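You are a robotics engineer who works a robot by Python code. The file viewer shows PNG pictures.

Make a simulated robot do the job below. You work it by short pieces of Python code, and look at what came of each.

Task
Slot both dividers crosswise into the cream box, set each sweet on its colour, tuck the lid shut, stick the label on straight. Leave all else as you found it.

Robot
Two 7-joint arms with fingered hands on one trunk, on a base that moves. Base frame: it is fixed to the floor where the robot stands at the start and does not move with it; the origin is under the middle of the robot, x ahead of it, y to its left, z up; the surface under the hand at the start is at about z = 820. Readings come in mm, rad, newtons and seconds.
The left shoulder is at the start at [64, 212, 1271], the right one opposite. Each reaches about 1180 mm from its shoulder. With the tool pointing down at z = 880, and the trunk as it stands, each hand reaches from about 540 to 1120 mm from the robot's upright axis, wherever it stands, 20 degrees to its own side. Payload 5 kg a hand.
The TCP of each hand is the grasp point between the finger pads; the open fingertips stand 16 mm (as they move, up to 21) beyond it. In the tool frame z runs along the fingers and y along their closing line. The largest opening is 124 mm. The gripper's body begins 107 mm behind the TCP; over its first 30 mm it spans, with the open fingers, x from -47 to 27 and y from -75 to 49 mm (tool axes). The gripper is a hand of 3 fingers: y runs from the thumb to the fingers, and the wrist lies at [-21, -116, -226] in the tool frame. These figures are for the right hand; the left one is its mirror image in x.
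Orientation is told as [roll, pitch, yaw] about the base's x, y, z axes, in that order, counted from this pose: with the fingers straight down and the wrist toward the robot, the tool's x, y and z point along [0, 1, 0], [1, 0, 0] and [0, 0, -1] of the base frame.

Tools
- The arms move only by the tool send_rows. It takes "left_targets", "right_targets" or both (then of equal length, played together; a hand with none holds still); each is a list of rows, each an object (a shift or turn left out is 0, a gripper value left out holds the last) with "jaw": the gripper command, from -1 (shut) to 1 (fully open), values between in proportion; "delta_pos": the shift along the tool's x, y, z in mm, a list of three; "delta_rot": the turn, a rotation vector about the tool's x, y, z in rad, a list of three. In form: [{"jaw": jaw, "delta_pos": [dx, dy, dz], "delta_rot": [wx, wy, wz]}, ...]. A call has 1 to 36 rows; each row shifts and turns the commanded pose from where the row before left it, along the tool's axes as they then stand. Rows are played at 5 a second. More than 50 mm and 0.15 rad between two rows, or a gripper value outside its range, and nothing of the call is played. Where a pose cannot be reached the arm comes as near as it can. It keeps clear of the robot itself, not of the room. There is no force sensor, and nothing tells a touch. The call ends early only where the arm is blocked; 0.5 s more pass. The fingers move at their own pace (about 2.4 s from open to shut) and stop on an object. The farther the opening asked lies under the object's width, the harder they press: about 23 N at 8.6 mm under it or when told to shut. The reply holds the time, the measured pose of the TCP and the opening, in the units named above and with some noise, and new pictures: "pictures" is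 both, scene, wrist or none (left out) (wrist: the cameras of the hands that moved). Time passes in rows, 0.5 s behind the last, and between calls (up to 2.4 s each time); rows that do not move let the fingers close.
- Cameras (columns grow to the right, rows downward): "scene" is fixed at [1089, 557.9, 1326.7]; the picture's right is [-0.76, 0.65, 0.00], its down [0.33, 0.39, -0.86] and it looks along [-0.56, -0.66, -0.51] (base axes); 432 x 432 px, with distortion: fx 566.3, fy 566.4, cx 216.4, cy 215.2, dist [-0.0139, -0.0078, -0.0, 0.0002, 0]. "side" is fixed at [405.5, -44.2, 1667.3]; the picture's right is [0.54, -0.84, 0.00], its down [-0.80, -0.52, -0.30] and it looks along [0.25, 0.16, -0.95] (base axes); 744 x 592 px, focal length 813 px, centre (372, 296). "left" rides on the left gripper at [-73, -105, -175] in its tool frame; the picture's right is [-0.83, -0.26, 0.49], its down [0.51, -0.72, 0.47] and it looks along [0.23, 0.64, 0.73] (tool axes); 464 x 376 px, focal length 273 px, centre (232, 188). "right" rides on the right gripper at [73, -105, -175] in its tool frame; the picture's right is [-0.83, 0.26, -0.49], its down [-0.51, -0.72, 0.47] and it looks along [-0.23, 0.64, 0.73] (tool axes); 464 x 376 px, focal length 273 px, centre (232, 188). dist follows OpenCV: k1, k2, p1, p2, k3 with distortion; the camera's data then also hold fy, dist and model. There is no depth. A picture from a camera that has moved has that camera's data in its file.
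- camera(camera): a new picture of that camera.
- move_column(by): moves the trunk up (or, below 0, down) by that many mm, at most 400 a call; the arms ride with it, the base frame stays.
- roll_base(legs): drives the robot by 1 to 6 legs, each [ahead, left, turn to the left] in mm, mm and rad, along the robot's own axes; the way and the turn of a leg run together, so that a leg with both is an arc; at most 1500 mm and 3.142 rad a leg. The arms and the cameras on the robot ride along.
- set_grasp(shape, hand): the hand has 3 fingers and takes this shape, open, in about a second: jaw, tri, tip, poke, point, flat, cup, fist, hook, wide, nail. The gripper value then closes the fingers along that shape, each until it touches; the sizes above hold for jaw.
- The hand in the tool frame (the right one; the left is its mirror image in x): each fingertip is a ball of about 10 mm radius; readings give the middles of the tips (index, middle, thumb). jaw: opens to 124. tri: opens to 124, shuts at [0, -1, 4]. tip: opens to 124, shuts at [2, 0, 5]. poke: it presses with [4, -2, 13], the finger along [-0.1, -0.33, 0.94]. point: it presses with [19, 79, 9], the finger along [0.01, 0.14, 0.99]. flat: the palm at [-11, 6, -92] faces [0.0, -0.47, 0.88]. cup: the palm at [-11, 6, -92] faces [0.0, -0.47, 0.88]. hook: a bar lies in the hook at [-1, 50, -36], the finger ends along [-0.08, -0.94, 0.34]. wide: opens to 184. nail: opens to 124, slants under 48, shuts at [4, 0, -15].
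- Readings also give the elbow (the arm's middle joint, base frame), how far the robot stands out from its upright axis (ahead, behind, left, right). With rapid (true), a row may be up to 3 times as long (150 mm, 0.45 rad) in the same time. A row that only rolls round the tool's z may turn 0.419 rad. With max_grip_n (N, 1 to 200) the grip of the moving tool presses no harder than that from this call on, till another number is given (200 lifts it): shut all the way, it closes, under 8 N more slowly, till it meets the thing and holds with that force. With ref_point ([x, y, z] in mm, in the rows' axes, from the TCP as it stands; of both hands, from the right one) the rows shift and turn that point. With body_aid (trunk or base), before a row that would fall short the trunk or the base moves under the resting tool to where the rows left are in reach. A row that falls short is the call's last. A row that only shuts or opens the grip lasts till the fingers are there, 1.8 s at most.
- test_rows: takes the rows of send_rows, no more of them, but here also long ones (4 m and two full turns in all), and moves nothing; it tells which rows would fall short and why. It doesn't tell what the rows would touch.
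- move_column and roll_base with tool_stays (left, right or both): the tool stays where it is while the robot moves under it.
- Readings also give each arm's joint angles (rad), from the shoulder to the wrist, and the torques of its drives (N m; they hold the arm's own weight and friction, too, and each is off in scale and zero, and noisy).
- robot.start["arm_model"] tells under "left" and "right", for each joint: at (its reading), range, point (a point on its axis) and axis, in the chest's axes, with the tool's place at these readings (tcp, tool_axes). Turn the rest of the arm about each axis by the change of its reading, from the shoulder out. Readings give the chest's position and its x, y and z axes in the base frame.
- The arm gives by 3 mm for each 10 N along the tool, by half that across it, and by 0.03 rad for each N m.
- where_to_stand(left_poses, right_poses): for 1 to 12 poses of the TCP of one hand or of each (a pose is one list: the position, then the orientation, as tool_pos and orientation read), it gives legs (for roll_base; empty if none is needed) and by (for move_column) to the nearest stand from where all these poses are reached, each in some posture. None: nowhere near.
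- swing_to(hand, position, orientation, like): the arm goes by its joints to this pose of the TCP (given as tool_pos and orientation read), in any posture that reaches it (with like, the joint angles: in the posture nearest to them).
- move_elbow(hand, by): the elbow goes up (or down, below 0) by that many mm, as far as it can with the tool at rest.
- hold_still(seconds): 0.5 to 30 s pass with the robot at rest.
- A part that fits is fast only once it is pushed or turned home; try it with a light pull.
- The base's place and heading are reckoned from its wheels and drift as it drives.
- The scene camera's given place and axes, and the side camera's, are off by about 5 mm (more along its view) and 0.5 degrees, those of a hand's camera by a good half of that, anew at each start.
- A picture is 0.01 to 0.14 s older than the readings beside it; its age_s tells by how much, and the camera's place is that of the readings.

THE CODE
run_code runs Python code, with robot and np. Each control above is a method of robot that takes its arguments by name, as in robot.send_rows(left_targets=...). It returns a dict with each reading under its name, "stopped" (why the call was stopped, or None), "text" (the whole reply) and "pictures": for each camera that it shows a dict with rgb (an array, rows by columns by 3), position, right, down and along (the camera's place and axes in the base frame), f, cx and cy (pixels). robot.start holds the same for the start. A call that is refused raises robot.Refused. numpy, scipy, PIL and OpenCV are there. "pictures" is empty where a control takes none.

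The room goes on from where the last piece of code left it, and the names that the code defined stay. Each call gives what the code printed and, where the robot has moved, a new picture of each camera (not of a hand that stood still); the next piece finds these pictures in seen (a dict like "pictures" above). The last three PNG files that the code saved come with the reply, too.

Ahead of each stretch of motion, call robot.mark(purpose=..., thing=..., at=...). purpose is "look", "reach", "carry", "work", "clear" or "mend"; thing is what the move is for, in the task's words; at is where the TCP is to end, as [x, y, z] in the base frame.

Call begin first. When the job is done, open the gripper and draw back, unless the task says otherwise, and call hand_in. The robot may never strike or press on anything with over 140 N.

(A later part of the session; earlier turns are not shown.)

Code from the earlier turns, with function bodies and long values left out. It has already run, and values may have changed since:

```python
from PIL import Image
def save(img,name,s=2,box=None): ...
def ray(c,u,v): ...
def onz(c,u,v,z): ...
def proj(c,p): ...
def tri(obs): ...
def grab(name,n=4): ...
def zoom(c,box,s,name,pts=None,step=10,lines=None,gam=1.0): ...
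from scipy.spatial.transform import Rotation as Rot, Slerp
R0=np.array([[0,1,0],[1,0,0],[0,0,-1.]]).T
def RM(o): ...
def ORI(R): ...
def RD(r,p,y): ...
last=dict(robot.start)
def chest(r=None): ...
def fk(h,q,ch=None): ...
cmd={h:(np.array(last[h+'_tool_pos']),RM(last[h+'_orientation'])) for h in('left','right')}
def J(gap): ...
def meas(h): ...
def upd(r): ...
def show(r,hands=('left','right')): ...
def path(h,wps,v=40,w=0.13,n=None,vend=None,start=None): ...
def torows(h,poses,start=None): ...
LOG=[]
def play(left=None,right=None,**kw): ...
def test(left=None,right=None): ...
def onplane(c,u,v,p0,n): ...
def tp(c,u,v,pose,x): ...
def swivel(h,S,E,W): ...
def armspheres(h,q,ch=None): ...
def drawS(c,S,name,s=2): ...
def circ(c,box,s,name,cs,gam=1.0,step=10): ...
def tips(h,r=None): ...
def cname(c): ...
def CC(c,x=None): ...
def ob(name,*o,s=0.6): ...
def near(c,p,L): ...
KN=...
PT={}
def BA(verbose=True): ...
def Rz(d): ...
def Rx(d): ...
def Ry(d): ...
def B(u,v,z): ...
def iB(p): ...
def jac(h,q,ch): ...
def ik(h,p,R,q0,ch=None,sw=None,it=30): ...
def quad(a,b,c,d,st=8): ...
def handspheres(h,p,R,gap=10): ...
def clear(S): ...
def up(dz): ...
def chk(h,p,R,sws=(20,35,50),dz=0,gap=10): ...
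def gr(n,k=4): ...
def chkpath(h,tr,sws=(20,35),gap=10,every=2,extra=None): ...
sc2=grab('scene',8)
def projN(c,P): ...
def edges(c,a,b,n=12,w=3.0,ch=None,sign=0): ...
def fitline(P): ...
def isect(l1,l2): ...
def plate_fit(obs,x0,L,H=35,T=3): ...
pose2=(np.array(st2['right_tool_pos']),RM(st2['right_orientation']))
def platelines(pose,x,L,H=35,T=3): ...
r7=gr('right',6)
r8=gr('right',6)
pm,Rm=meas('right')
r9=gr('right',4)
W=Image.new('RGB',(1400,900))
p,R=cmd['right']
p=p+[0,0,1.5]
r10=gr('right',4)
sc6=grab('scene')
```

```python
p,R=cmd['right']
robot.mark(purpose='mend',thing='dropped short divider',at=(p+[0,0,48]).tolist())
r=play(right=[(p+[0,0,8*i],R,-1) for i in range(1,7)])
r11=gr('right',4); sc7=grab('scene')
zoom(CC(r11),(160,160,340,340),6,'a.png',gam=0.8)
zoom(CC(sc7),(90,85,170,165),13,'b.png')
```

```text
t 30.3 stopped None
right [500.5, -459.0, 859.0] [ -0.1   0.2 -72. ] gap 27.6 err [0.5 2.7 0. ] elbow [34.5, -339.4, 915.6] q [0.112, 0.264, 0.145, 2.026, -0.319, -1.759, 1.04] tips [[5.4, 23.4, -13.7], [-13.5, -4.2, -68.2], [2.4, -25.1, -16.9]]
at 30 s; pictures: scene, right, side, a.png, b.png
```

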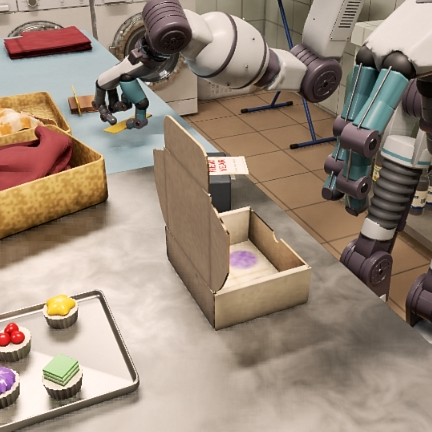

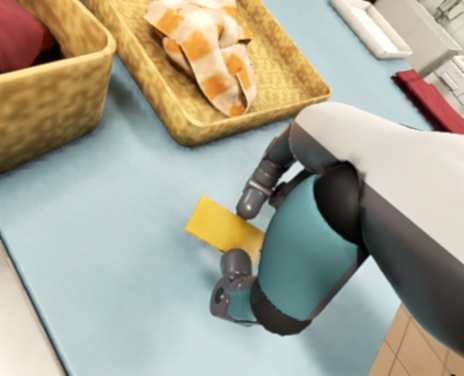

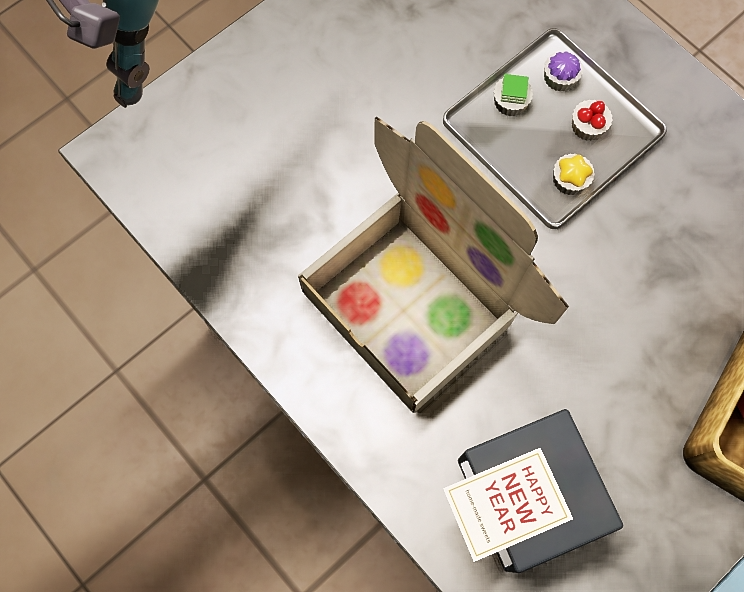

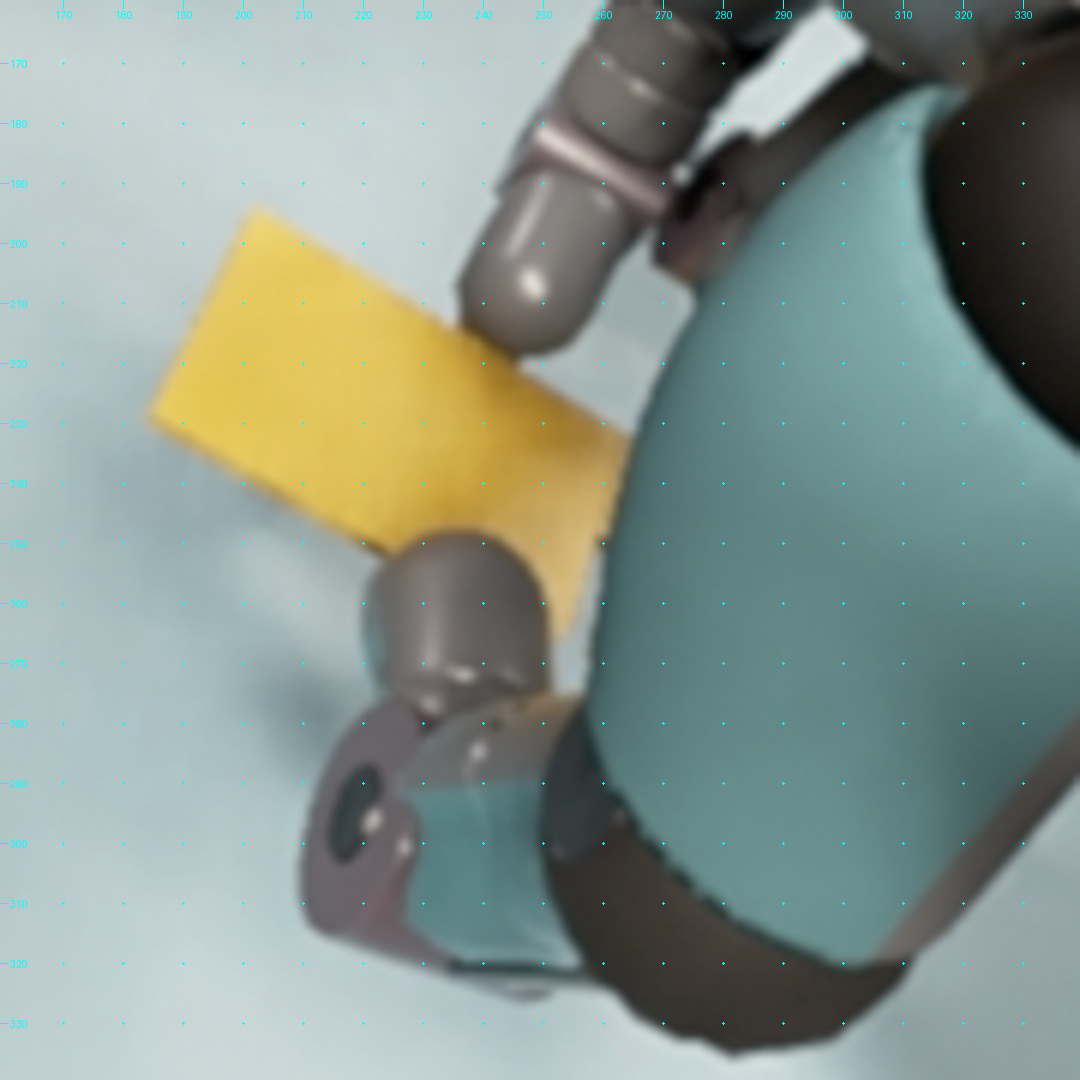

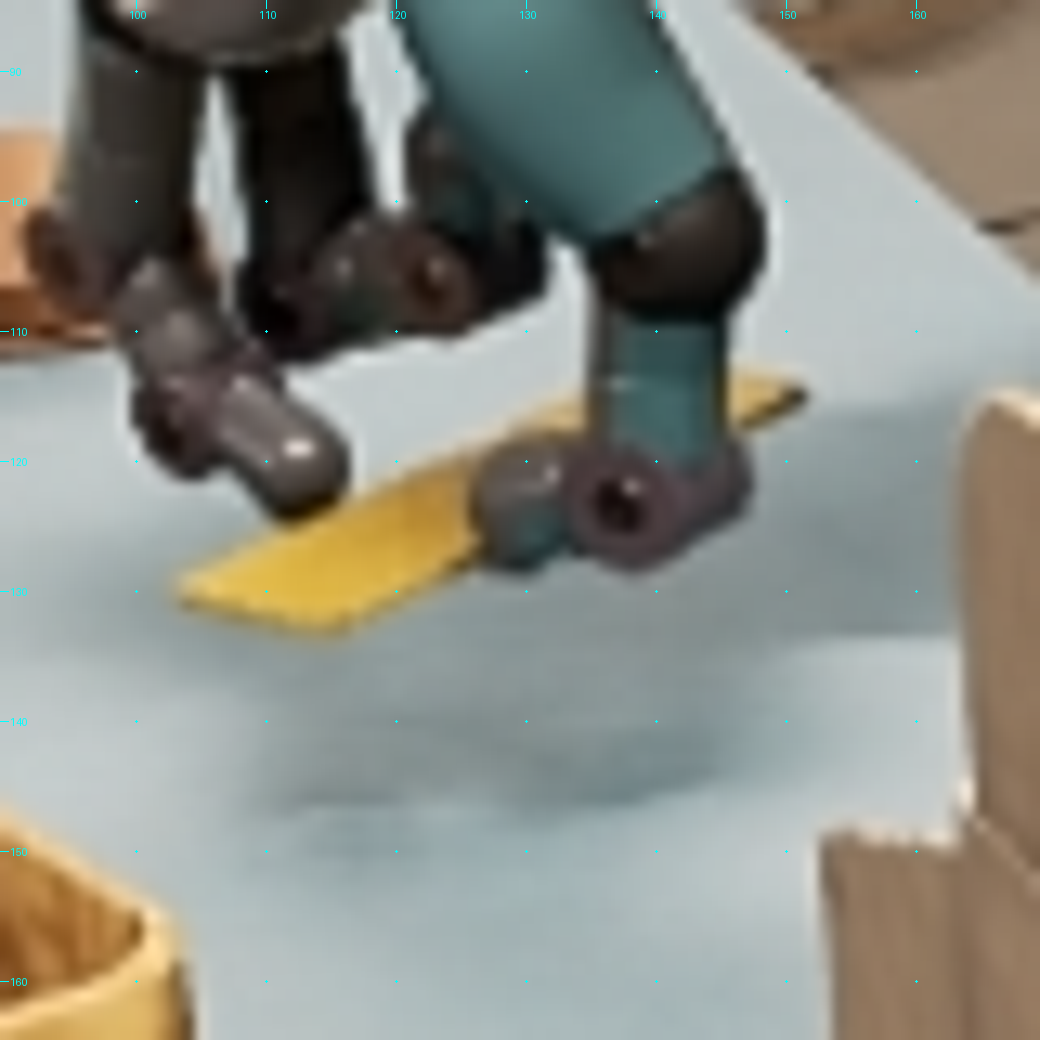

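```python
S2=CC(sc2);S7=CC(sc7);pm,Rm=meas('right')
print('jaw shut')
for k,u,v,x in[('idx PIP cap',77,32,17),('mid PIP cap',69.5,32,-8),('idx DIP cap',83.5,44.3,18),('thumb IP cap',100.5,38.3,12),('thumb MCP',104,20,0),('idx MCP',71,6,4)]: print(k,tp(S2,u,v,pose2,x))
print('nail')
for k,u,v,x in[('idx PIP cap',94,104,15),('idx DIP cap',102.5,117.5,15),('idx tip',112,120,5),('mid PIP',112,107.5,-19),('mid DIP cap',122.5,106,-5),('mid tip',124,97,-13.5),('thumb IP cap',137,123,14),('thumb MCP',141,103,0),('thumb tip',130,123,2.4)]: print(k,tp(S7,u,v,(pm,Rm),x))
print(tri([(CC(r11),219,295),(S7,137,123)]), Rm.T@(tri([(CC(r11),219,295),(S7,137,123)])[0]-pm))
for k,a,b in[('c1',(202,193.5),(103,130)),('c2',(184,228.5),(115,133))]:
    p,e=tri([(CC(r11),*a),(S7,*b)]); print(k,Rm.T@(p-pm),e)
print(Rm.T@(onplane(S7,151.5,114.5,pm+Rm[:,1]*-15,Rm[:,1])-pm))
```

```text
jaw shut
idx PIP cap [ 17.   31.8 -39.4]
mid PIP cap [ -8.   47.3 -35.1]
idx DIP cap [ 18.   20.4 -10.2]
thumb IP cap [ 12.  -21.4 -19.4]
thumb MCP [  0.  -35.5 -58.2]
idx MCP [  4.   36.9 -95.6]
nail
idx PIP cap [ 15.   65.1 -46.1]
idx DIP cap [ 15.   44.4 -19.2]
idx tip [  5.   26.8 -13.7]
mid PIP [-19.   45.5 -31.2]
mid DIP cap [ -5.    1.6 -47.1]
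mid tip [-13.5   2.6 -64.4]
thumb IP cap [ 14.  -51.5 -25.7]
thumb MCP [ -0.  -54.7 -65.6]
thumb tip [  2.4 -21.9 -15.8]
(array([ 495.7, -411.1,  882.6]), [0.8, 0.8]) [ 10.2 -47.1 -23.5]
c1 [40.4 23.8 -4. ] [1.2, 1.2]
c2 [ 41.6 -10.7  -4.8] [1.4, 1.4]
[-80.1 -15.   -6.8]
at 30 s; pictures: none, as the robot has not moved
```

```python
print('swivels',[round(np.rad2deg(swivel('right',*[fk('right',l['right_joint angles'],chest(l))[2][i] for i in(1,3,5)])),0) for l in LOG])
def leftfromright(pR,RR,xo=27,yo=5.0,zo=-3):
    RL=RR@np.array([[0,-1,0],[0,0,1],[-1,0,0]]).T
    return pR+RR@np.array([xo,yo,zo]),RL
def pairchk(pR,RR,pL,RL,sws=(15,35)):
    for sw in sws:
        qR,eR=ik('right',pR,RR,last['right_joint angles'],None,sw,100); qL,eL=ik('left',pL,RL,last['left_joint angles'],None,sw,100)
        SR=armspheres('right',qR);SL=armspheres('left',qL); HR=handspheres('right',pR,RR);HL=handspheres('left',pL,RL)
        dd=lambda A_,B_:int(min(np.linalg.norm(a[0]-b[0])-a[1]-b[1] for a in A_ for b in B_))
        print('  sw',sw,'R',round(eR,1),np.round(qR,2).tolist(),{k:v for k,v in clear(SR+HR).items() if v<70},'L',round(eL,1),np.round(qL,2).tolist(),{k:v for k,v in clear(SL+HL).items() if v<70},'arm-arm',min(dd(SR,SL+HL),dd(SR+HR,SL)))
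for psi,th,p in[(30,60,[560,-290,1030]),(20,70,[560,-290,1060]),(30,45,[560,-290,1010])]:
    RR=RD(0,-th,psi);pR=np.array(p,float);pL,RL=leftfromright(pR,RR);print('handover',psi,th,np.rad2deg(ORI(RL)));pairchk(pR,RR,pL,RL)
for psi,th,p in[(110,20,[590,-350,1000]),(100,15,[590,-350,1000]),(120,25,[570,-330,1010])]:
    RR=RD(0,-th,psi);pR=np.array(p,float);RL=RR@np.array([[0,0,1],[-1,0,0],[0,-1,0]]).T;pL=pR+RR@np.array([46,45,-25]);print('assembly',psi,th,pL,np.rad2deg(ORI(RL)));pairchk(pR,RR,pL,RL)
```

```text
swivels [np.float64(31.0), np.float64(33.0), np.float64(33.0), np.float64(33.0), np.float64(28.0), np.float64(17.0), np.float64(18.0), np.float64(18.0), np.float64(18.0), np.float64(18.0)]
handover 30 60 [-90.  30.  30.]
  sw 15 R 0.0 [-0.05, 0.14, 0.43, 2.07, 1.61, -0.85, -1.16] {} L 0.0 [0.33, 0.09, -0.95, 1.98, -0.45, -0.94, 2.65] {} arm-arm 121
  sw 35 R 0.0 [-0.15, 0.42, 0.26, 2.07, 1.82, -0.55, -1.23] {} L 0.0 [0.58, 0.22, -1.2, 1.98, -0.45, -1.07, 2.97] {} arm-arm 121
handover 20 70 [-90.  20.  20.]
  sw 15 R 0.0 [-0.12, 0.11, 0.36, 2.12, 1.79, -0.58, -1.38] {} L 0.0 [0.32, 0.11, -0.86, 2.01, -0.26, -0.76, 2.31] {} arm-arm 121
  sw 35 R 0.0 [-0.21, 0.39, 0.19, 2.12, 2.23, -0.29, -1.7] {} L 0.0 [0.56, 0.27, -1.11, 2.01, -0.37, -0.86, 2.71] {} arm-arm 121
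handover 30 45 [-90.  45.  30.]
  sw 15 R 0.0 [-0.01, 0.18, 0.41, 2.13, 1.25, -1.0, -0.85] {} L 0.0 [0.34, 0.09, -0.92, 1.99, -0.24, -1.01, 2.73] {'disp': 60} arm-arm 121
  sw 35 R 0.0 [-0.11, 0.45, 0.25, 2.13, 1.32, -0.7, -0.73] {} L 20.2 [0.58, 0.23, -1.16, 1.99, -0.24, -1.08, 3.0] {'disp': 60} arm-arm 121
assembly 110 20 [ 535.2 -334.  1038.9] [-70.   0.  20.]
  sw 15 R 654.8 [0.7, 0.39, 0.1, 1.76, 1.18, -2.01, 3.0] {} L 0.0 [0.39, 0.01, -0.97, 1.92, -0.4, -0.92, 1.96] {} arm-arm 57
  sw 35 R 600.3 [0.57, 0.65, -0.03, 1.63, 1.75, -2.01, 3.0] {} L 0.0 [0.64, 0.14, -1.21, 1.92, -0.4, -1.03, 2.29] {} arm-arm 122
assembly 100 15 [ 538.3 -321.6 1035.8] [-75.   0.  10.]
  sw 15 R 65.5 [0.63, 0.41, 0.19, 1.47, 1.35, -2.01, -1.39] {} L 0.0 [0.36, 0.06, -0.87, 1.91, -0.11, -0.68, 1.74] {} arm-arm 72
  sw 35 R 0.0 [0.62, 0.63, -0.07, 1.47, 1.61, -1.93, -1.37] {} L 0.0 [0.6, 0.21, -1.12, 1.91, -0.26, -0.74, 2.19] {} arm-arm 121
assembly 120 25 [ 515.1 -326.8 1051.7] [-65.   0.  30.]
  sw 15 R 682.9 [0.76, 0.38, 0.06, 1.8, 1.25, -2.01, 3.0] {} L 0.0 [0.41, -0.03, -1.07, 1.97, -0.58, -1.21, 2.05] {} arm-arm 40
  sw 35 R 598.7 [0.65, 0.64, -0.1, 1.63, 1.77, -2.01, 3.0] {} L 0.0 [0.67, 0.07, -1.28, 1.97, -0.47, -1.36, 2.32] {} arm-arm 96
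at 30 s; pictures: none, as the robot has not moved
```

```python
for psi,th,p in[(10,80,[560,-290,1080]),(20,85,[550,-280,1080]),(0,80,[540,-290,1080]),(10,65,[540,-290,1050])]:
    RR=RD(0,-th,psi);pR=np.array(p,float);pL,RL=leftfromright(pR,RR);print('handover',psi,th,np.rad2deg(ORI(RL)));pairchk(pR,RR,pL,RL)
for psi,th,p in[(70,0,[580,-320,1000]),(70,15,[580,-320,1000]),(80,15,[580,-320,980]),(60,15,[560,-340,1000]),(100,10,[720,240,960]),(90,10,[720,240,960])]:
    RR=RD(0,-th,psi);pR=np.array(p,float);RL=RR@np.array([[0,0,1],[-1,0,0],[0,-1,0]]).T;pL=pR+RR@np.array([46,45,-25]);print('assembly',psi,th,pL,np.rad2deg(ORI(RL)));pairchk(pR,RR,pL,RL,sws=(20,35))
```

```text
handover 10 80 [-90.  10.  10.]
  sw 15 R 0.0 [-0.17, 0.11, 0.26, 2.12, -0.8, 0.37, 1.11] {} L 0.0 [0.32, 0.12, -0.76, 1.99, 0.06, -0.58, 1.88] {} arm-arm 121
  sw 35 R 79.2 [-0.23, 0.4, 0.09, 2.13, -2.84, -0.28, 3.0] {} L 0.0 [0.55, 0.29, -1.02, 1.99, -0.21, -0.61, 2.42] {} arm-arm 121
handover 20 85 [-90.   5.  20.]
  sw 15 R 0.0 [-0.14, 0.11, 0.31, 2.04, -0.75, 0.61, 1.17] {} L 0.0 [0.29, 0.13, -0.86, 2.03, -0.44, -0.63, 2.25] {} arm-arm 121
  sw 35 R 0.0 [-0.21, 0.39, 0.13, 2.04, -0.12, 0.48, 0.63] {} L 0.0 [0.54, 0.29, -1.12, 2.03, -0.59, -0.78, 2.66] {} arm-arm 121
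handover 0 80 [-90.  10.   0.]
  sw 15 R 41.9 [-0.25, 0.12, 0.17, 2.19, -2.86, -0.2, 3.0] {} L 0.0 [0.32, 0.12, -0.7, 1.98, 0.5, -0.59, 1.48] {} arm-arm 121
  sw 35 R 0.0 [-0.28, 0.41, -0.0, 2.19, -2.14, -0.37, 2.44] {} L 0.0 [0.53, 0.31, -0.95, 1.98, 0.2, -0.48, 2.04] {} arm-arm 121
handover 10 65 [-90.  25.  10.]
  sw 15 R 0.0 [-0.22, 0.09, 0.31, 2.24, 1.42, -0.39, -1.13] {} L 0.0 [0.31, 0.13, -0.78, 2.02, 0.13, -0.74, 2.04] {} arm-arm 121
  sw 35 R 0.0 [-0.29, 0.38, 0.15, 2.24, 1.18, -0.07, -0.74] {} L 0.0 [0.54, 0.3, -1.03, 2.02, -0.04, -0.73, 2.5] {} arm-arm 121
assembly 70 0 [ 552.2 -262.  1025. ] [-90.   0. -20.]
  sw 20 R 0.0 [0.48, 0.42, 0.14, 1.83, 1.08, -1.91, -0.93] {} L 0.0 [0.43, 0.14, -0.65, 1.65, 1.53, -0.64, 0.41] {'disp': 66} arm-arm 137
  sw 35 R 0.0 [0.47, 0.62, -0.02, 1.83, 1.25, -1.71, -0.84] {} L 0.0 [0.56, 0.27, -0.86, 1.65, 1.72, -0.44, 0.39] {'disp': 66} arm-arm 144
assembly 70 15 [ 549.4 -269.5 1035.8] [-75.   0. -20.]
  sw 20 R 0.0 [0.41, 0.43, 0.23, 1.78, 1.3, -1.77, -0.99] {} L 0.0 [0.47, 0.13, -0.65, 1.76, 1.11, -0.79, 0.69] {} arm-arm 144
  sw 35 R 0.0 [0.37, 0.63, 0.08, 1.78, 1.46, -1.56, -0.95] {} L 0.0 [0.6, 0.27, -0.85, 1.76, 1.16, -0.6, 0.82] {} arm-arm 144
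assembly 80 15 [ 541.1 -275.6 1015.8] [-75.   0. -10.]
  sw 20 R 0.0 [0.45, 0.43, 0.2, 1.68, 1.35, -1.86, -1.14] {'basket': 68} L 0.0 [0.4, 0.15, -0.72, 1.84, 0.8, -0.64, 0.95] {} arm-arm 138
  sw 35 R 0.0 [0.43, 0.62, 0.03, 1.68, 1.52, -1.66, -1.11] {'basket': 68} L 0.0 [0.55, 0.29, -0.92, 1.84, 0.7, -0.49, 1.25] {} arm-arm 144
assembly 60 15 [ 538.7 -285.  1035.8] [-75.   0. -30.]
  sw 20 R 0.0 [0.32, 0.42, 0.32, 1.89, 1.25, -1.7, -0.89] {} L 0.0 [0.53, 0.09, -0.65, 1.67, 1.3, -0.91, 0.51] {} arm-arm 144
  sw 35 R 0.0 [0.26, 0.62, 0.18, 1.89, 1.39, -1.49, -0.83] {} L 0.0 [0.66, 0.23, -0.85, 1.67, 1.42, -0.72, 0.56] {} arm-arm 144
assembly 100 10 [667.8 271.4 992.4] [-80.   0.  10.]
  sw 20 R 0.0 [1.0, -0.14, -0.56, 0.95, 1.1, -1.45, -1.16] {'lid': 15} L 0.0 [0.24, 0.33, 0.23, 1.64, 1.54, -1.02, 0.28] {} arm-arm 144
  sw 35 R 0.0 [1.08, -0.05, -0.78, 0.95, 1.32, -1.34, -1.12] {'lid': 14} L 0.0 [0.21, 0.51, 0.06, 1.64, 1.72, -0.82, 0.27] {} arm-arm 144
assembly 90 10 [674.  280.  992.4] [-80.   0.  -0.]
  sw 20 R 0.0 [0.94, -0.11, -0.57, 1.09, 1.03, -1.37, -0.97] {'lid': 22} L 0.0 [0.34, 0.37, 0.22, 1.48, 1.64, -1.2, 0.18] {} arm-arm 144
  sw 35 R 0.0 [1.02, -0.01, -0.79, 1.09, 1.23, -1.24, -0.91] {'lid': 19} L 0.0 [0.32, 0.54, 0.03, 1.48, 1.84, -1.02, 0.14] {} arm-arm 144
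at 30 s; pictures: none, as the robot has not moved
```

```python
RRh=RD(0,-55,15);pRh=np.array([570,-290,1040.])
pLh,RLh=leftfromright(pRh,RRh,xo=85,yo=5.5); pairchk(pRh,RRh,*leftfromright(pRh,RRh))
trR=path('right',[([515,-425,930],RD(0,-8,-55),-1,25),(pRh,RRh,-1,25)],w=0.09)
trL=path('left',[([580,120,1135],Rot.from_rotvec(Rot.from_matrix(RLh@R0.T).as_rotvec()*0.45).as_matrix()@R0,J(70)),(pLh+RLh@np.array([0,0,-70])+[0,0,15],RLh,J(26)),(pLh,RLh,J(26),25)],w=0.12)
print(len(trR),len(trL)); N=max(len(trR),len(trL))
trR=path('right',[([515,-425,930],RD(0,-8,-55),-1,25),(pRh,RRh,-1,25)],w=0.09,n=N)
trL=trL+[trL[-1]]*(N-len(trL))
test(left=trL,right=trR);chkpath('left',trL,gap=60);chkpath('right',trR,gap=60)
```

```text
sw 15 R 0.0 [-0.1, 0.14, 0.33, 2.21, 1.1, -0.61, -0.76] {} L 0.0 [0.35, 0.1, -0.78, 1.98, 0.1, -0.85, 2.22] {} arm-arm 121
  sw 35 R 0.0 [-0.18, 0.43, 0.17, 2.21, 0.88, -0.33, -0.37] {} L 0.0 [0.57, 0.27, -1.03, 1.98, 0.01, -0.83, 2.63] {} arm-arm 121
22 21
every row is in reach
left fingertips at the last pose, as now bent (base frame): [[611.0, -195.0, 1014.0], [598.0, -200.0, 993.0], [492.0, -225.0, 1089.0]]
right fingertips at the last pose, as now bent (base frame): [[570.0, -283.0, 1068.0], [517.0, -316.0, 1076.0], [542.0, -293.0, 1030.0]]
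left sw 20 arm {} e 0.0
left sw 35 arm {} e 0.0
left hand {}
right sw 20 arm {} e 0.0
right sw 35 arm {} e 0.0
right hand {'table': 32, 'basket2': 33}
at 30 s; pictures: scene, side
```

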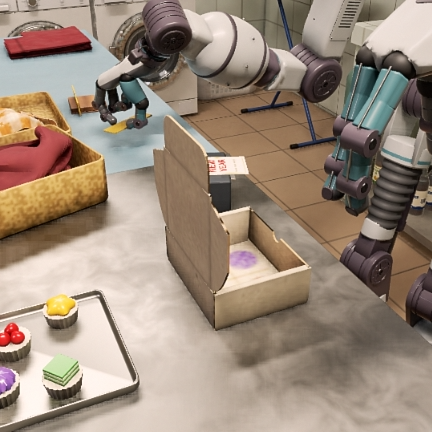

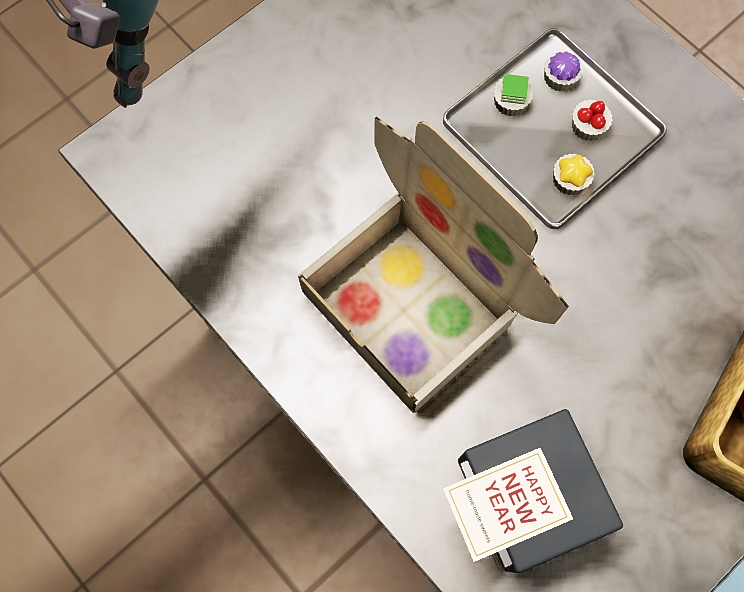

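```python
robot.mark(purpose='mend',thing='short divider, passed to the left hand slot-down',at=pRh.tolist())
r=play(left=trL,right=trR)
r12=gr('right',6); l3=gr('left',6); sc8=grab('scene',6); sd4=grab('side'); st4=dict(last)
circ(CC(r12),(90,110,330,340),5,'a.png',[(t,9) for t in tips('left')],gam=0.8)
circ(CC(l3),(150,130,390,340),5,'b.png',[(t,9) for t in tips('left')+tips('right')],gam=0.8)
circ(CC(sc8),(90,0,230,110),8,'c.png',[(t,9) for t in tips('left')+tips('right')])
```

```text
t 35.1 stopped None
left [549.8, -206.2, 1046.9] [-90.2  35.2  15.1] gap 25.3 err [1.1 1.5 0.7] elbow [118.9, 289.9, 922.6] q [0.316, 0.215, -0.749, 2.08, 0.162, -0.848, 2.241] tips [[-8.7, 23.3, 5.2], [15.1, 23.1, 5.2], [-0.3, -23.6, 4.8]]
right [570.0, -288.5, 1039.4] [  0.5 -55.2  14.9] gap 27.5 err [ 0.   1.5 -0.6] elbow [-79.8, -524.2, 1024.1] q [-0.213, 0.705, 0.019, 2.211, -0.056, -0.187, 0.726] tips [[5.4, 23.4, -13.7], [-13.5, -4.2, -68.2], [2.4, -25.1, -16.9]]
at 35 s; pictures: scene, right, left, side, a.png, b.png, c.png
```

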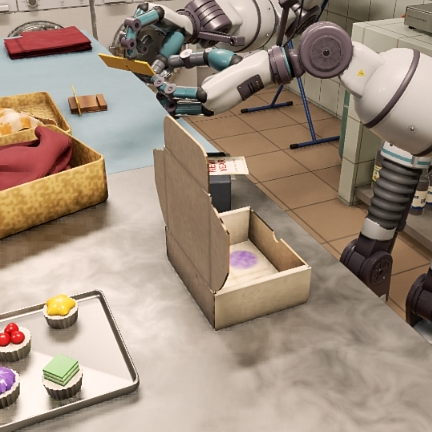

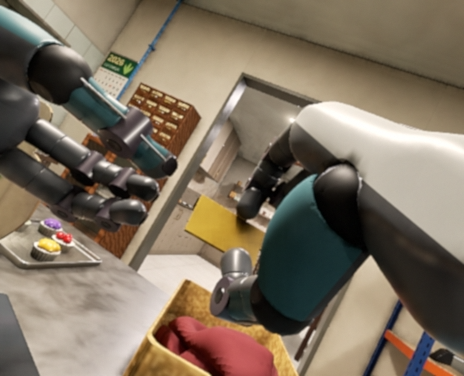

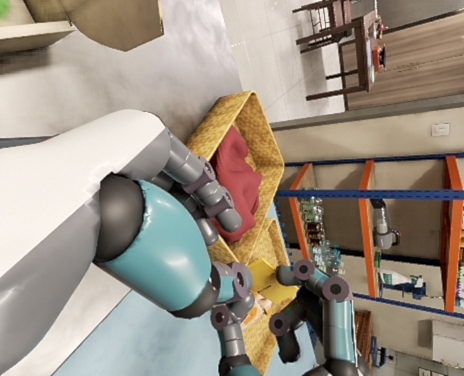

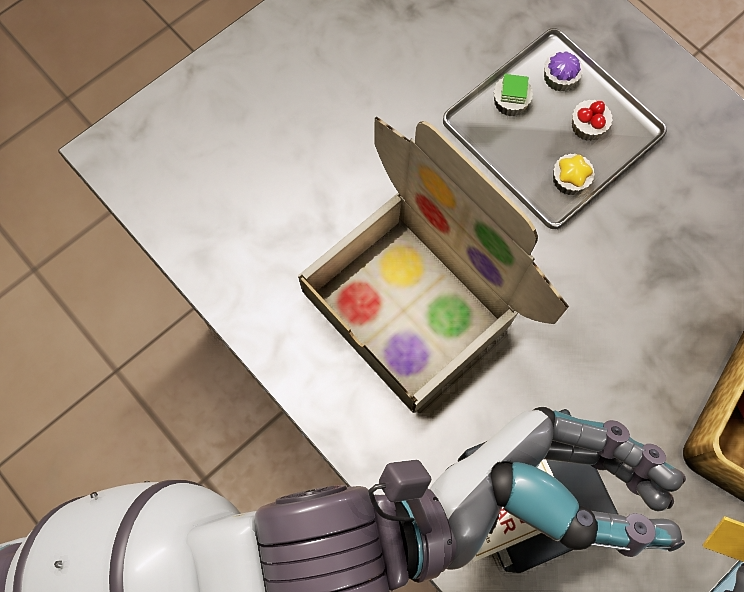

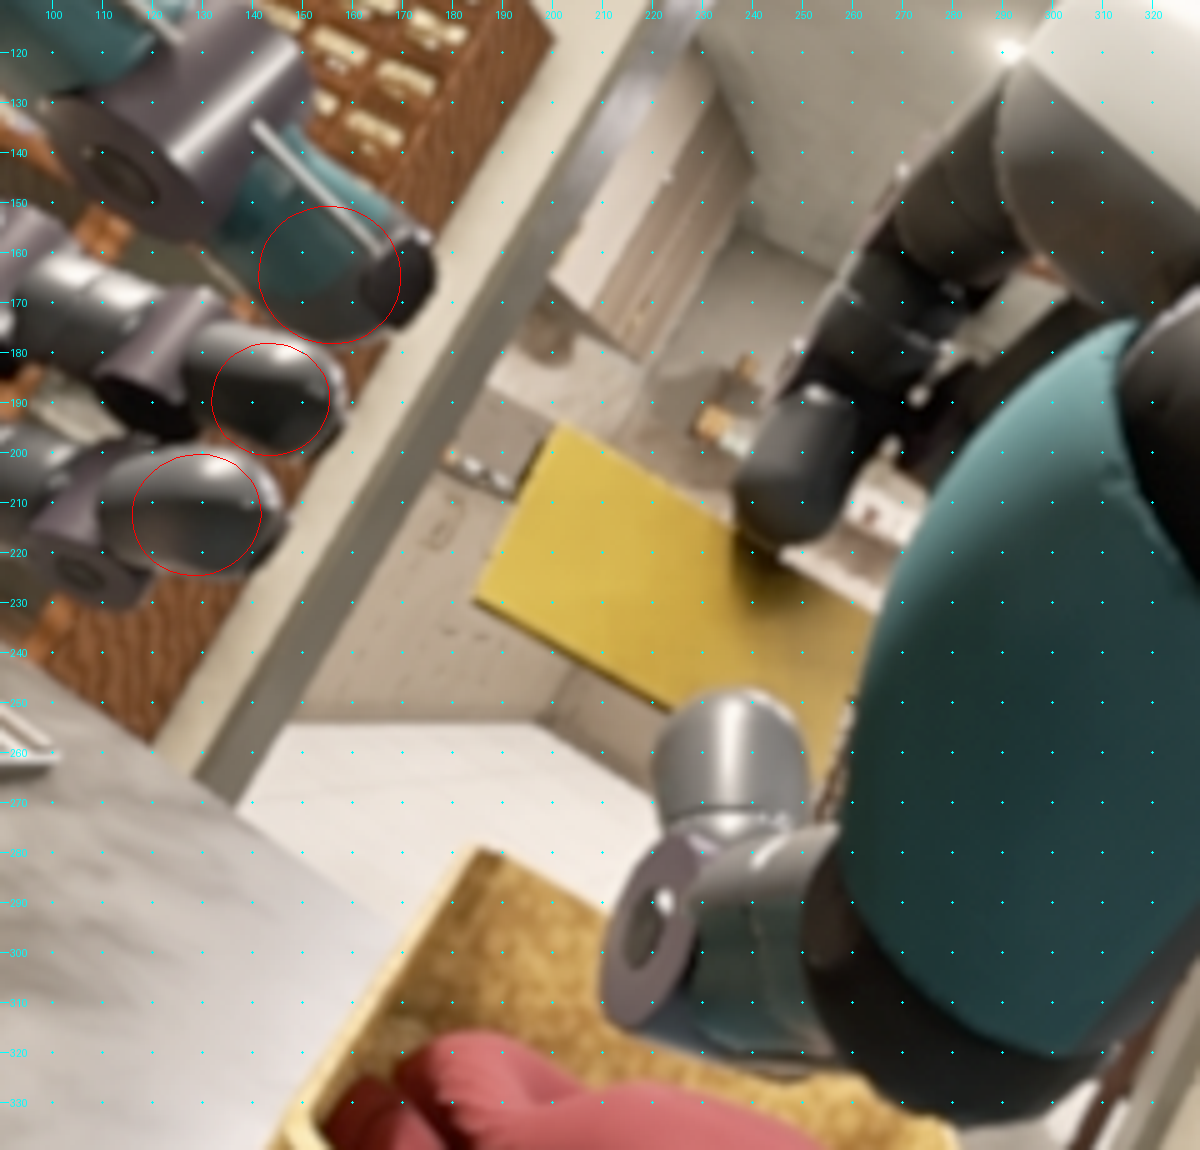

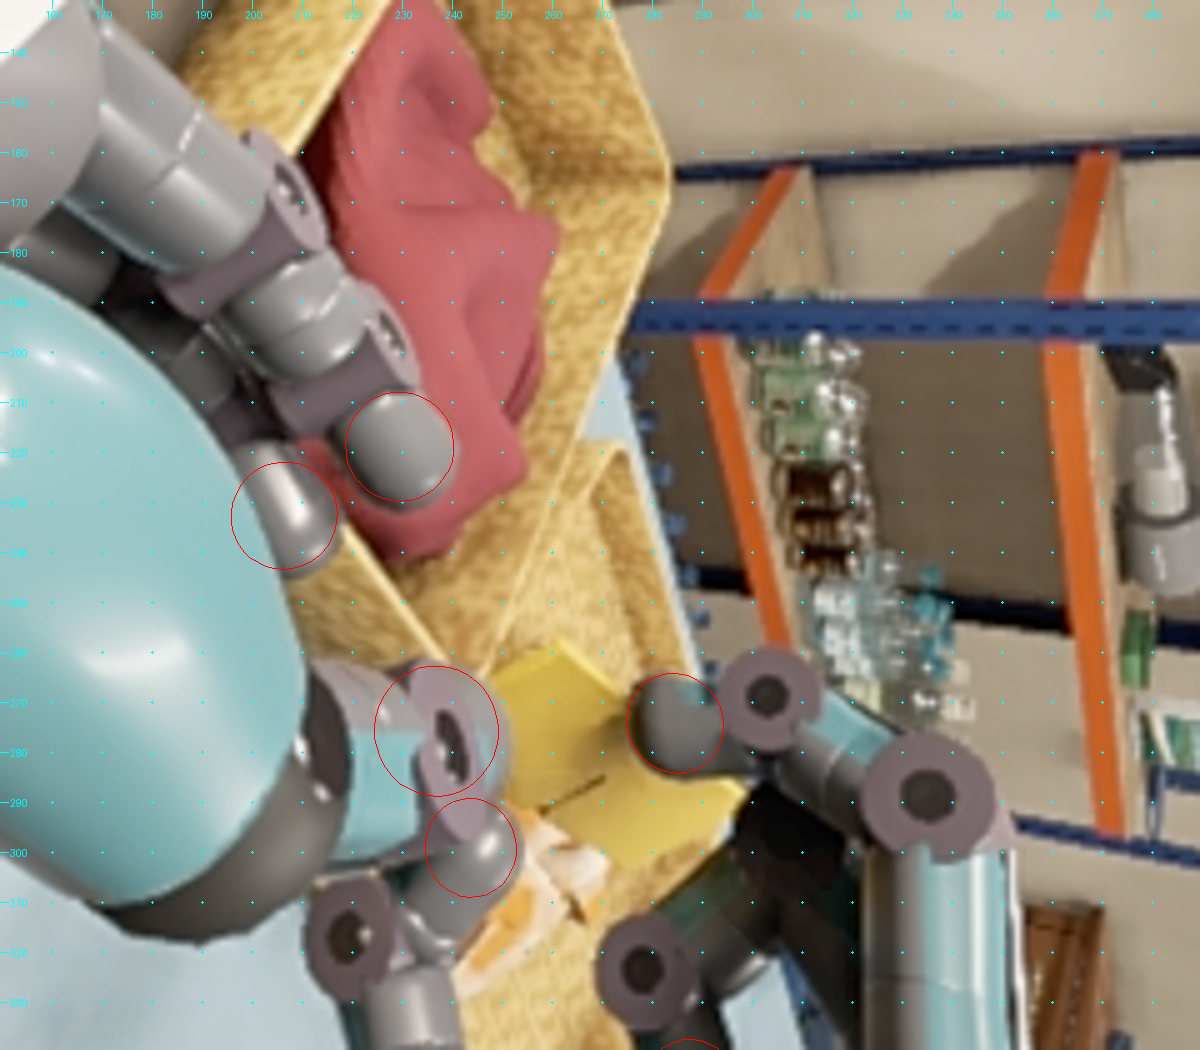

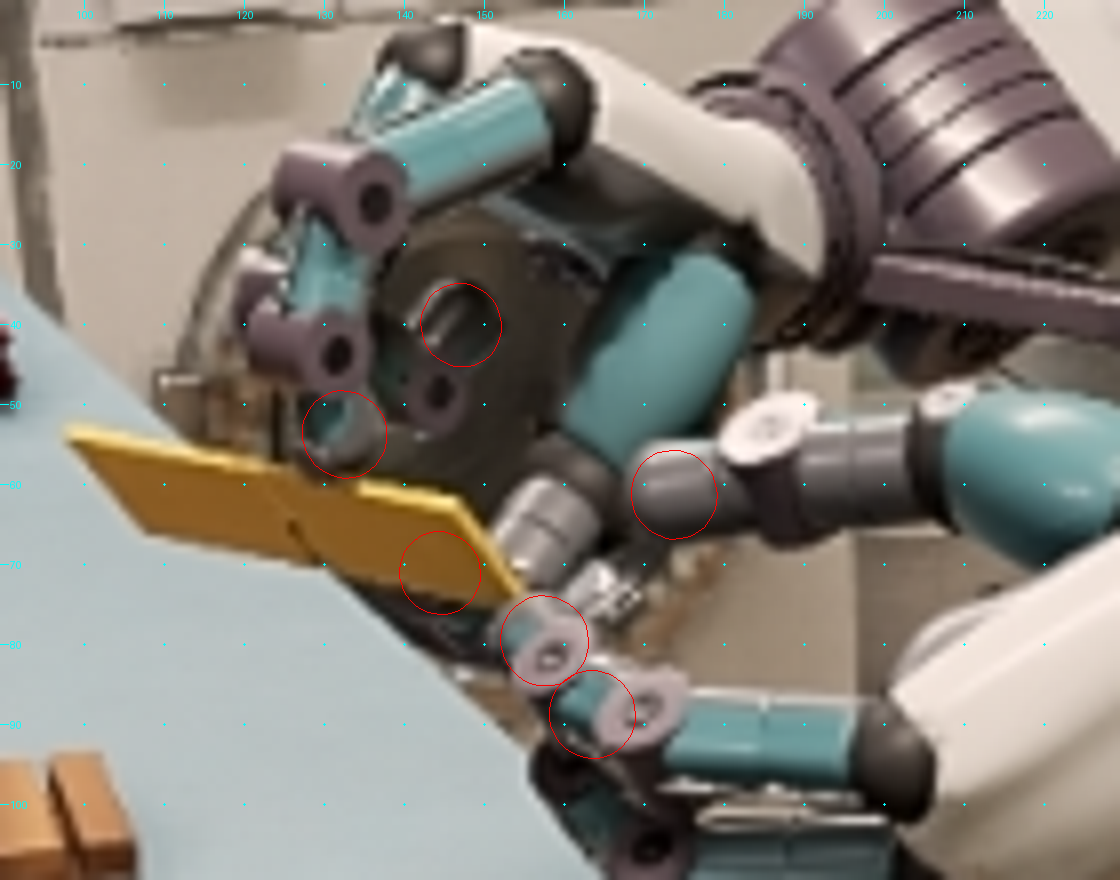

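```python
ob('h1',(r12,202,193.7),(l3,261.5,257.7),(sc8,147,61.7),s=.6)
ob('h2',(r12,184.3,228.8),(sc8,155.3,73.7),s=.6)
ob('h3',(l3,299.5,288),(sc8,97.7,53),s=.6)
ob('h4',(l3,275.5,303),(sc8,107.8,65.7),s=.7)
tl=tips('left')
KN+=[(l3,tl[0],229.7,220.3,.8),(r12,tl[0],144,189.5,1.5),(r12,tl[1],130,212.5,1.5),(l3,tips('right')[0],285,274.5,1)]
BA(False)
pl_,Rl=meas('left');pm,Rm=meas('right')
for k in['h1','h2','h3','h4']: print(k,Rl.T@(PT[k]-pl_),Rm.T@(PT[k]-pm))
zoom(CC(sd4),(620,430,744,592),7,'a.png',pts=[PT['h1'],PT['h2']]+tl)
```

```text
scene [ 4.6 -1.6  5.2] [-0.1, -0.54, -0.04]
side [-0.  -4.4 -5.3] [-0.11, 0.19, 0.24]
left [ 3.4 -3.3  0.9] [-0.34, 0.11, 0.41]
right [-2.4 -0.5  2. ] [-0.09, 0.04, -0.13]
rms 0.4858443939003151
  big ('h1', 'right', array([-1.2,  0.6]), 0.6)
  big ('h1', 'left', array([1.6, 0.4]), 0.6)
  big ('known', 'right', array([-0.3, -1.4]), 0.6)
h1 [-12.6  -3.4  43.8] [41.1 19.9 -5.8]
h2 [20.5 -3.8 43.1] [ 41.6 -13.1  -6.4]
h3 [ -6.4  -3.6 164. ] [-79.2  14.3  -6.7]
h4 [ 29.4  -6.4 165.7] [-81.  -21.5  -9.8]
at 35 s; pictures: a.png
```

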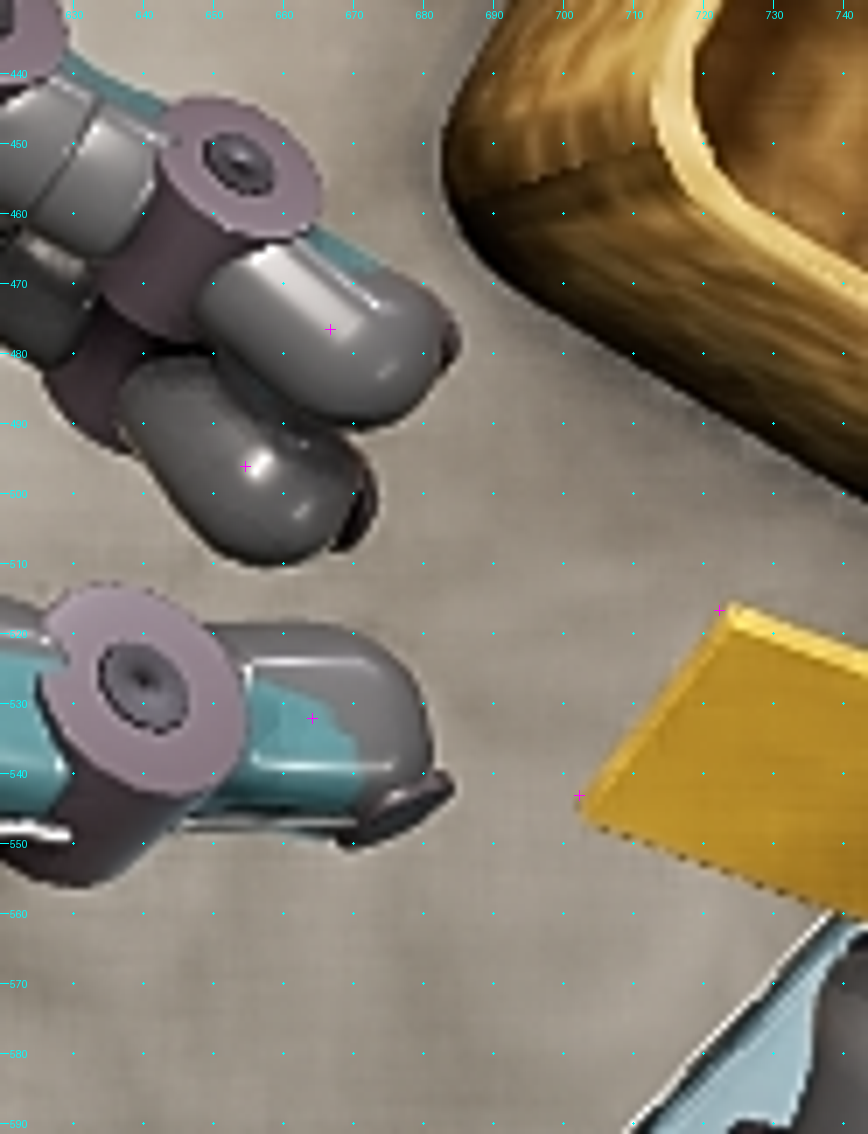

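```python
pl_,Rl=meas('left'); off=cmd['left'][0]-pl_
tg=pl_+Rl@np.array([1.2,-2.3,55.5]); Rt=cmd['left'][1]@Ry(3.3)
robot.mark(purpose='mend',thing='short divider, passed to the left hand slot-down',at=tg.tolist())
r=play(left=path('left',[(tg+off*0.7,Rt,J(22),14)]))
r13=gr('right',4); l4=gr('left',4); sd5=grab('side')
zoom(CC(r13),(130,140,290,300),6,'a.png',gam=0.8)
zoom(CC(l4),(180,190,330,340),6,'b.png',gam=0.8)
zoom(CC(sd5),(640,460,744,592),7,'c.png')
print(meas('left')[1].T@(tg-meas('left')[0]))
```

```text
t 36.7 stopped None
left [561.2, -261.3, 1048.5] [-87.1  35.1  15. ] gap 22.7 err [0.1 0.2 1.6] elbow [151.4, 249.5, 924.2] q [0.387, 0.124, -0.794, 1.995, 0.148, -0.904, 2.215] tips [[-8.2, 21.6, 5.0], [15.5, 21.2, 5.7], [0.0, -22.1, 4.0]]
[ 0.5  1.3 -0.6]
at 37 s; pictures: scene, left, side, a.png, b.png, c.png
```

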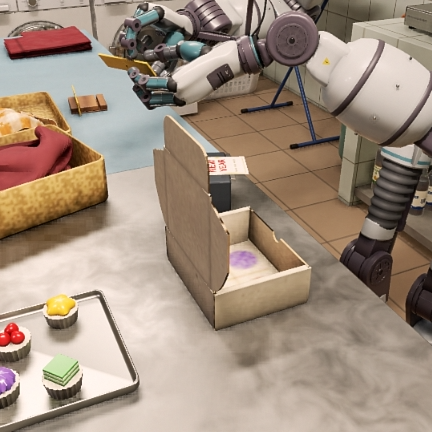

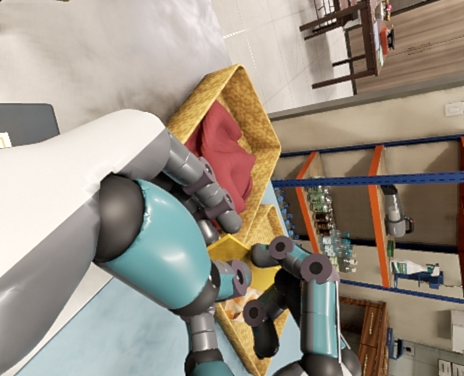

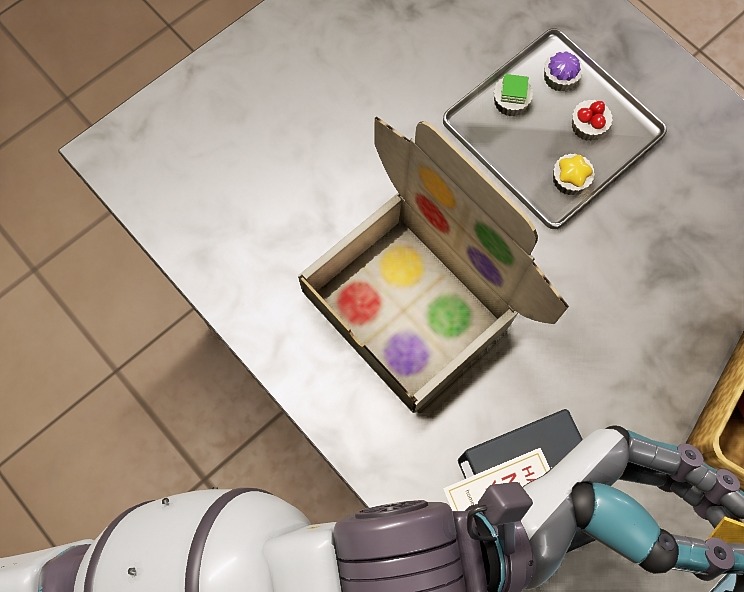

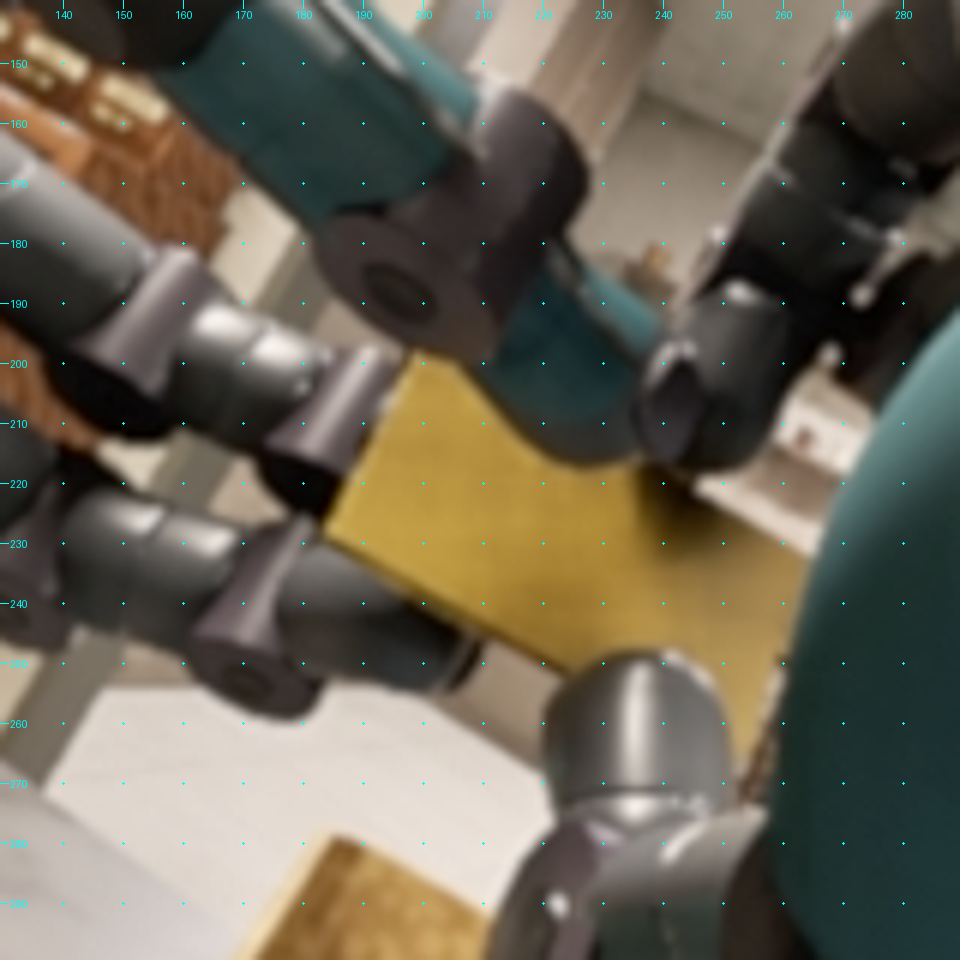

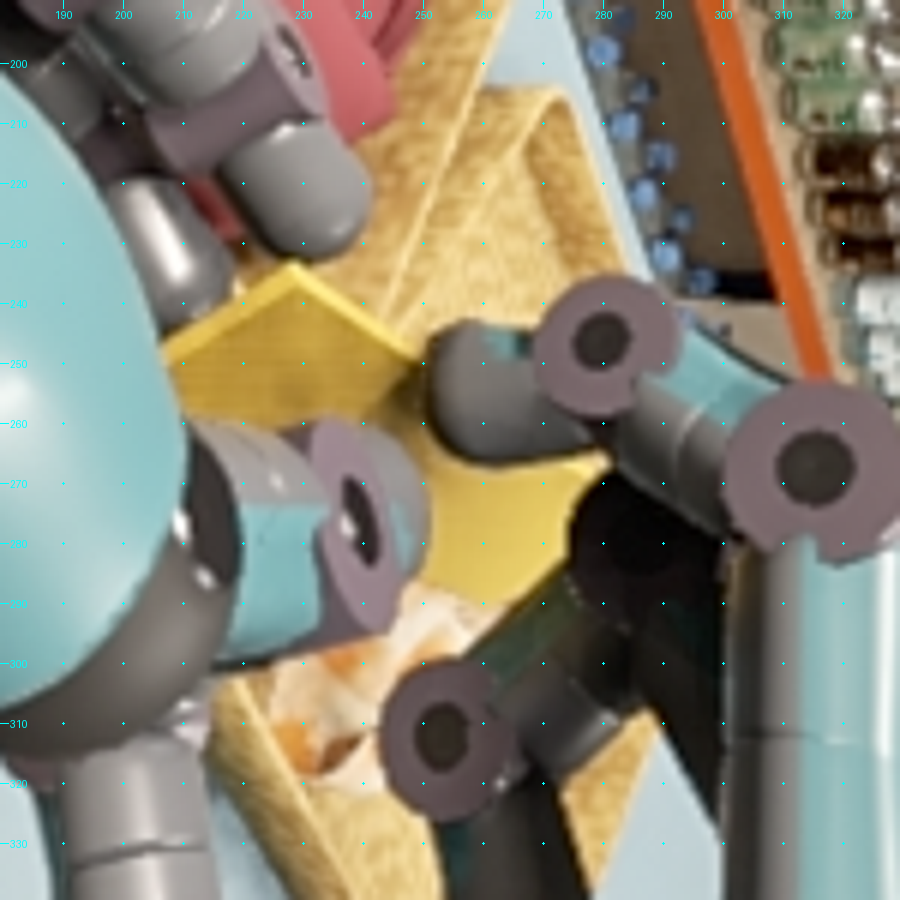

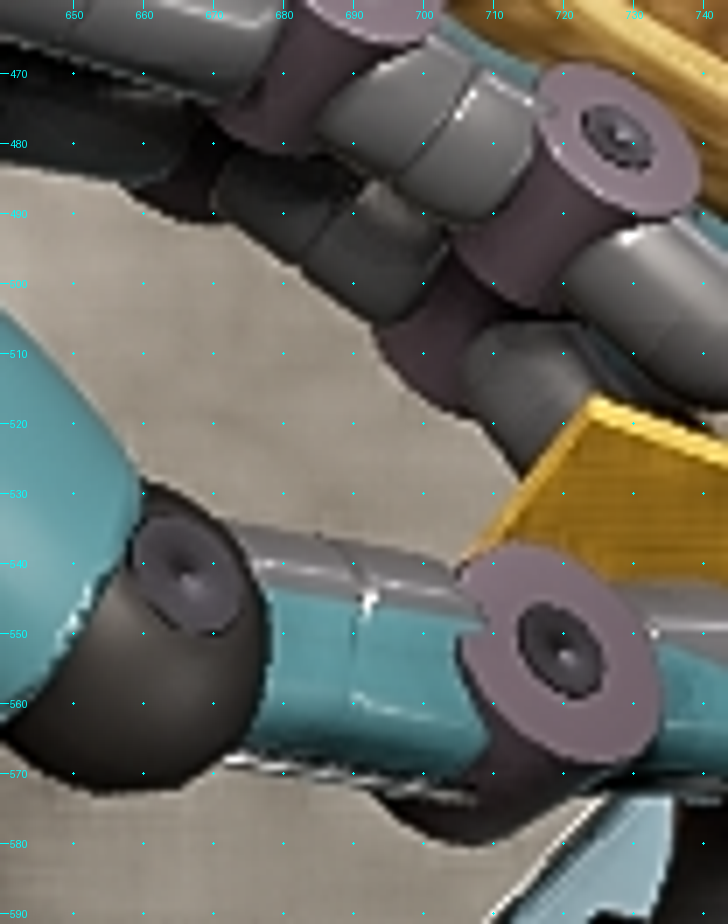

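```python
p,R=cmd['left']; p=p+R@np.array([0.3,1.8,-0.3])
r=play(left=[(p,R,J(14)),(p,R,-1)],max_grip_n=14)
r14=gr('right',4); l5=gr('left',4)
zoom(CC(r14),(130,140,290,300),6,'a.png',gam=0.8)
zoom(CC(l5),(180,190,330,340),6,'b.png',gam=0.8)
print(last['right_finger_gap'],last['right_fingertips'])
```

```text
t 38.6 stopped None
left [562.5, -260.1, 1049.8] [-87.1  35.1  15. ] gap 0.1 err [0.3 0.8 4.1] elbow [153.8, 242.8, 924.7] q [0.387, 0.124, -0.792, 1.993, 0.15, -0.902, 2.215] tips [[-8.8, 6.8, 5.1], [15.8, 6.6, 4.0], [0.2, -11.3, 2.3]]
27.5 [[5.4, 23.4, -13.7], [-13.5, -4.2, -68.2], [2.4, -25.1, -16.9]]
at 39 s; pictures: scene, left, side, a.png, b.png
```

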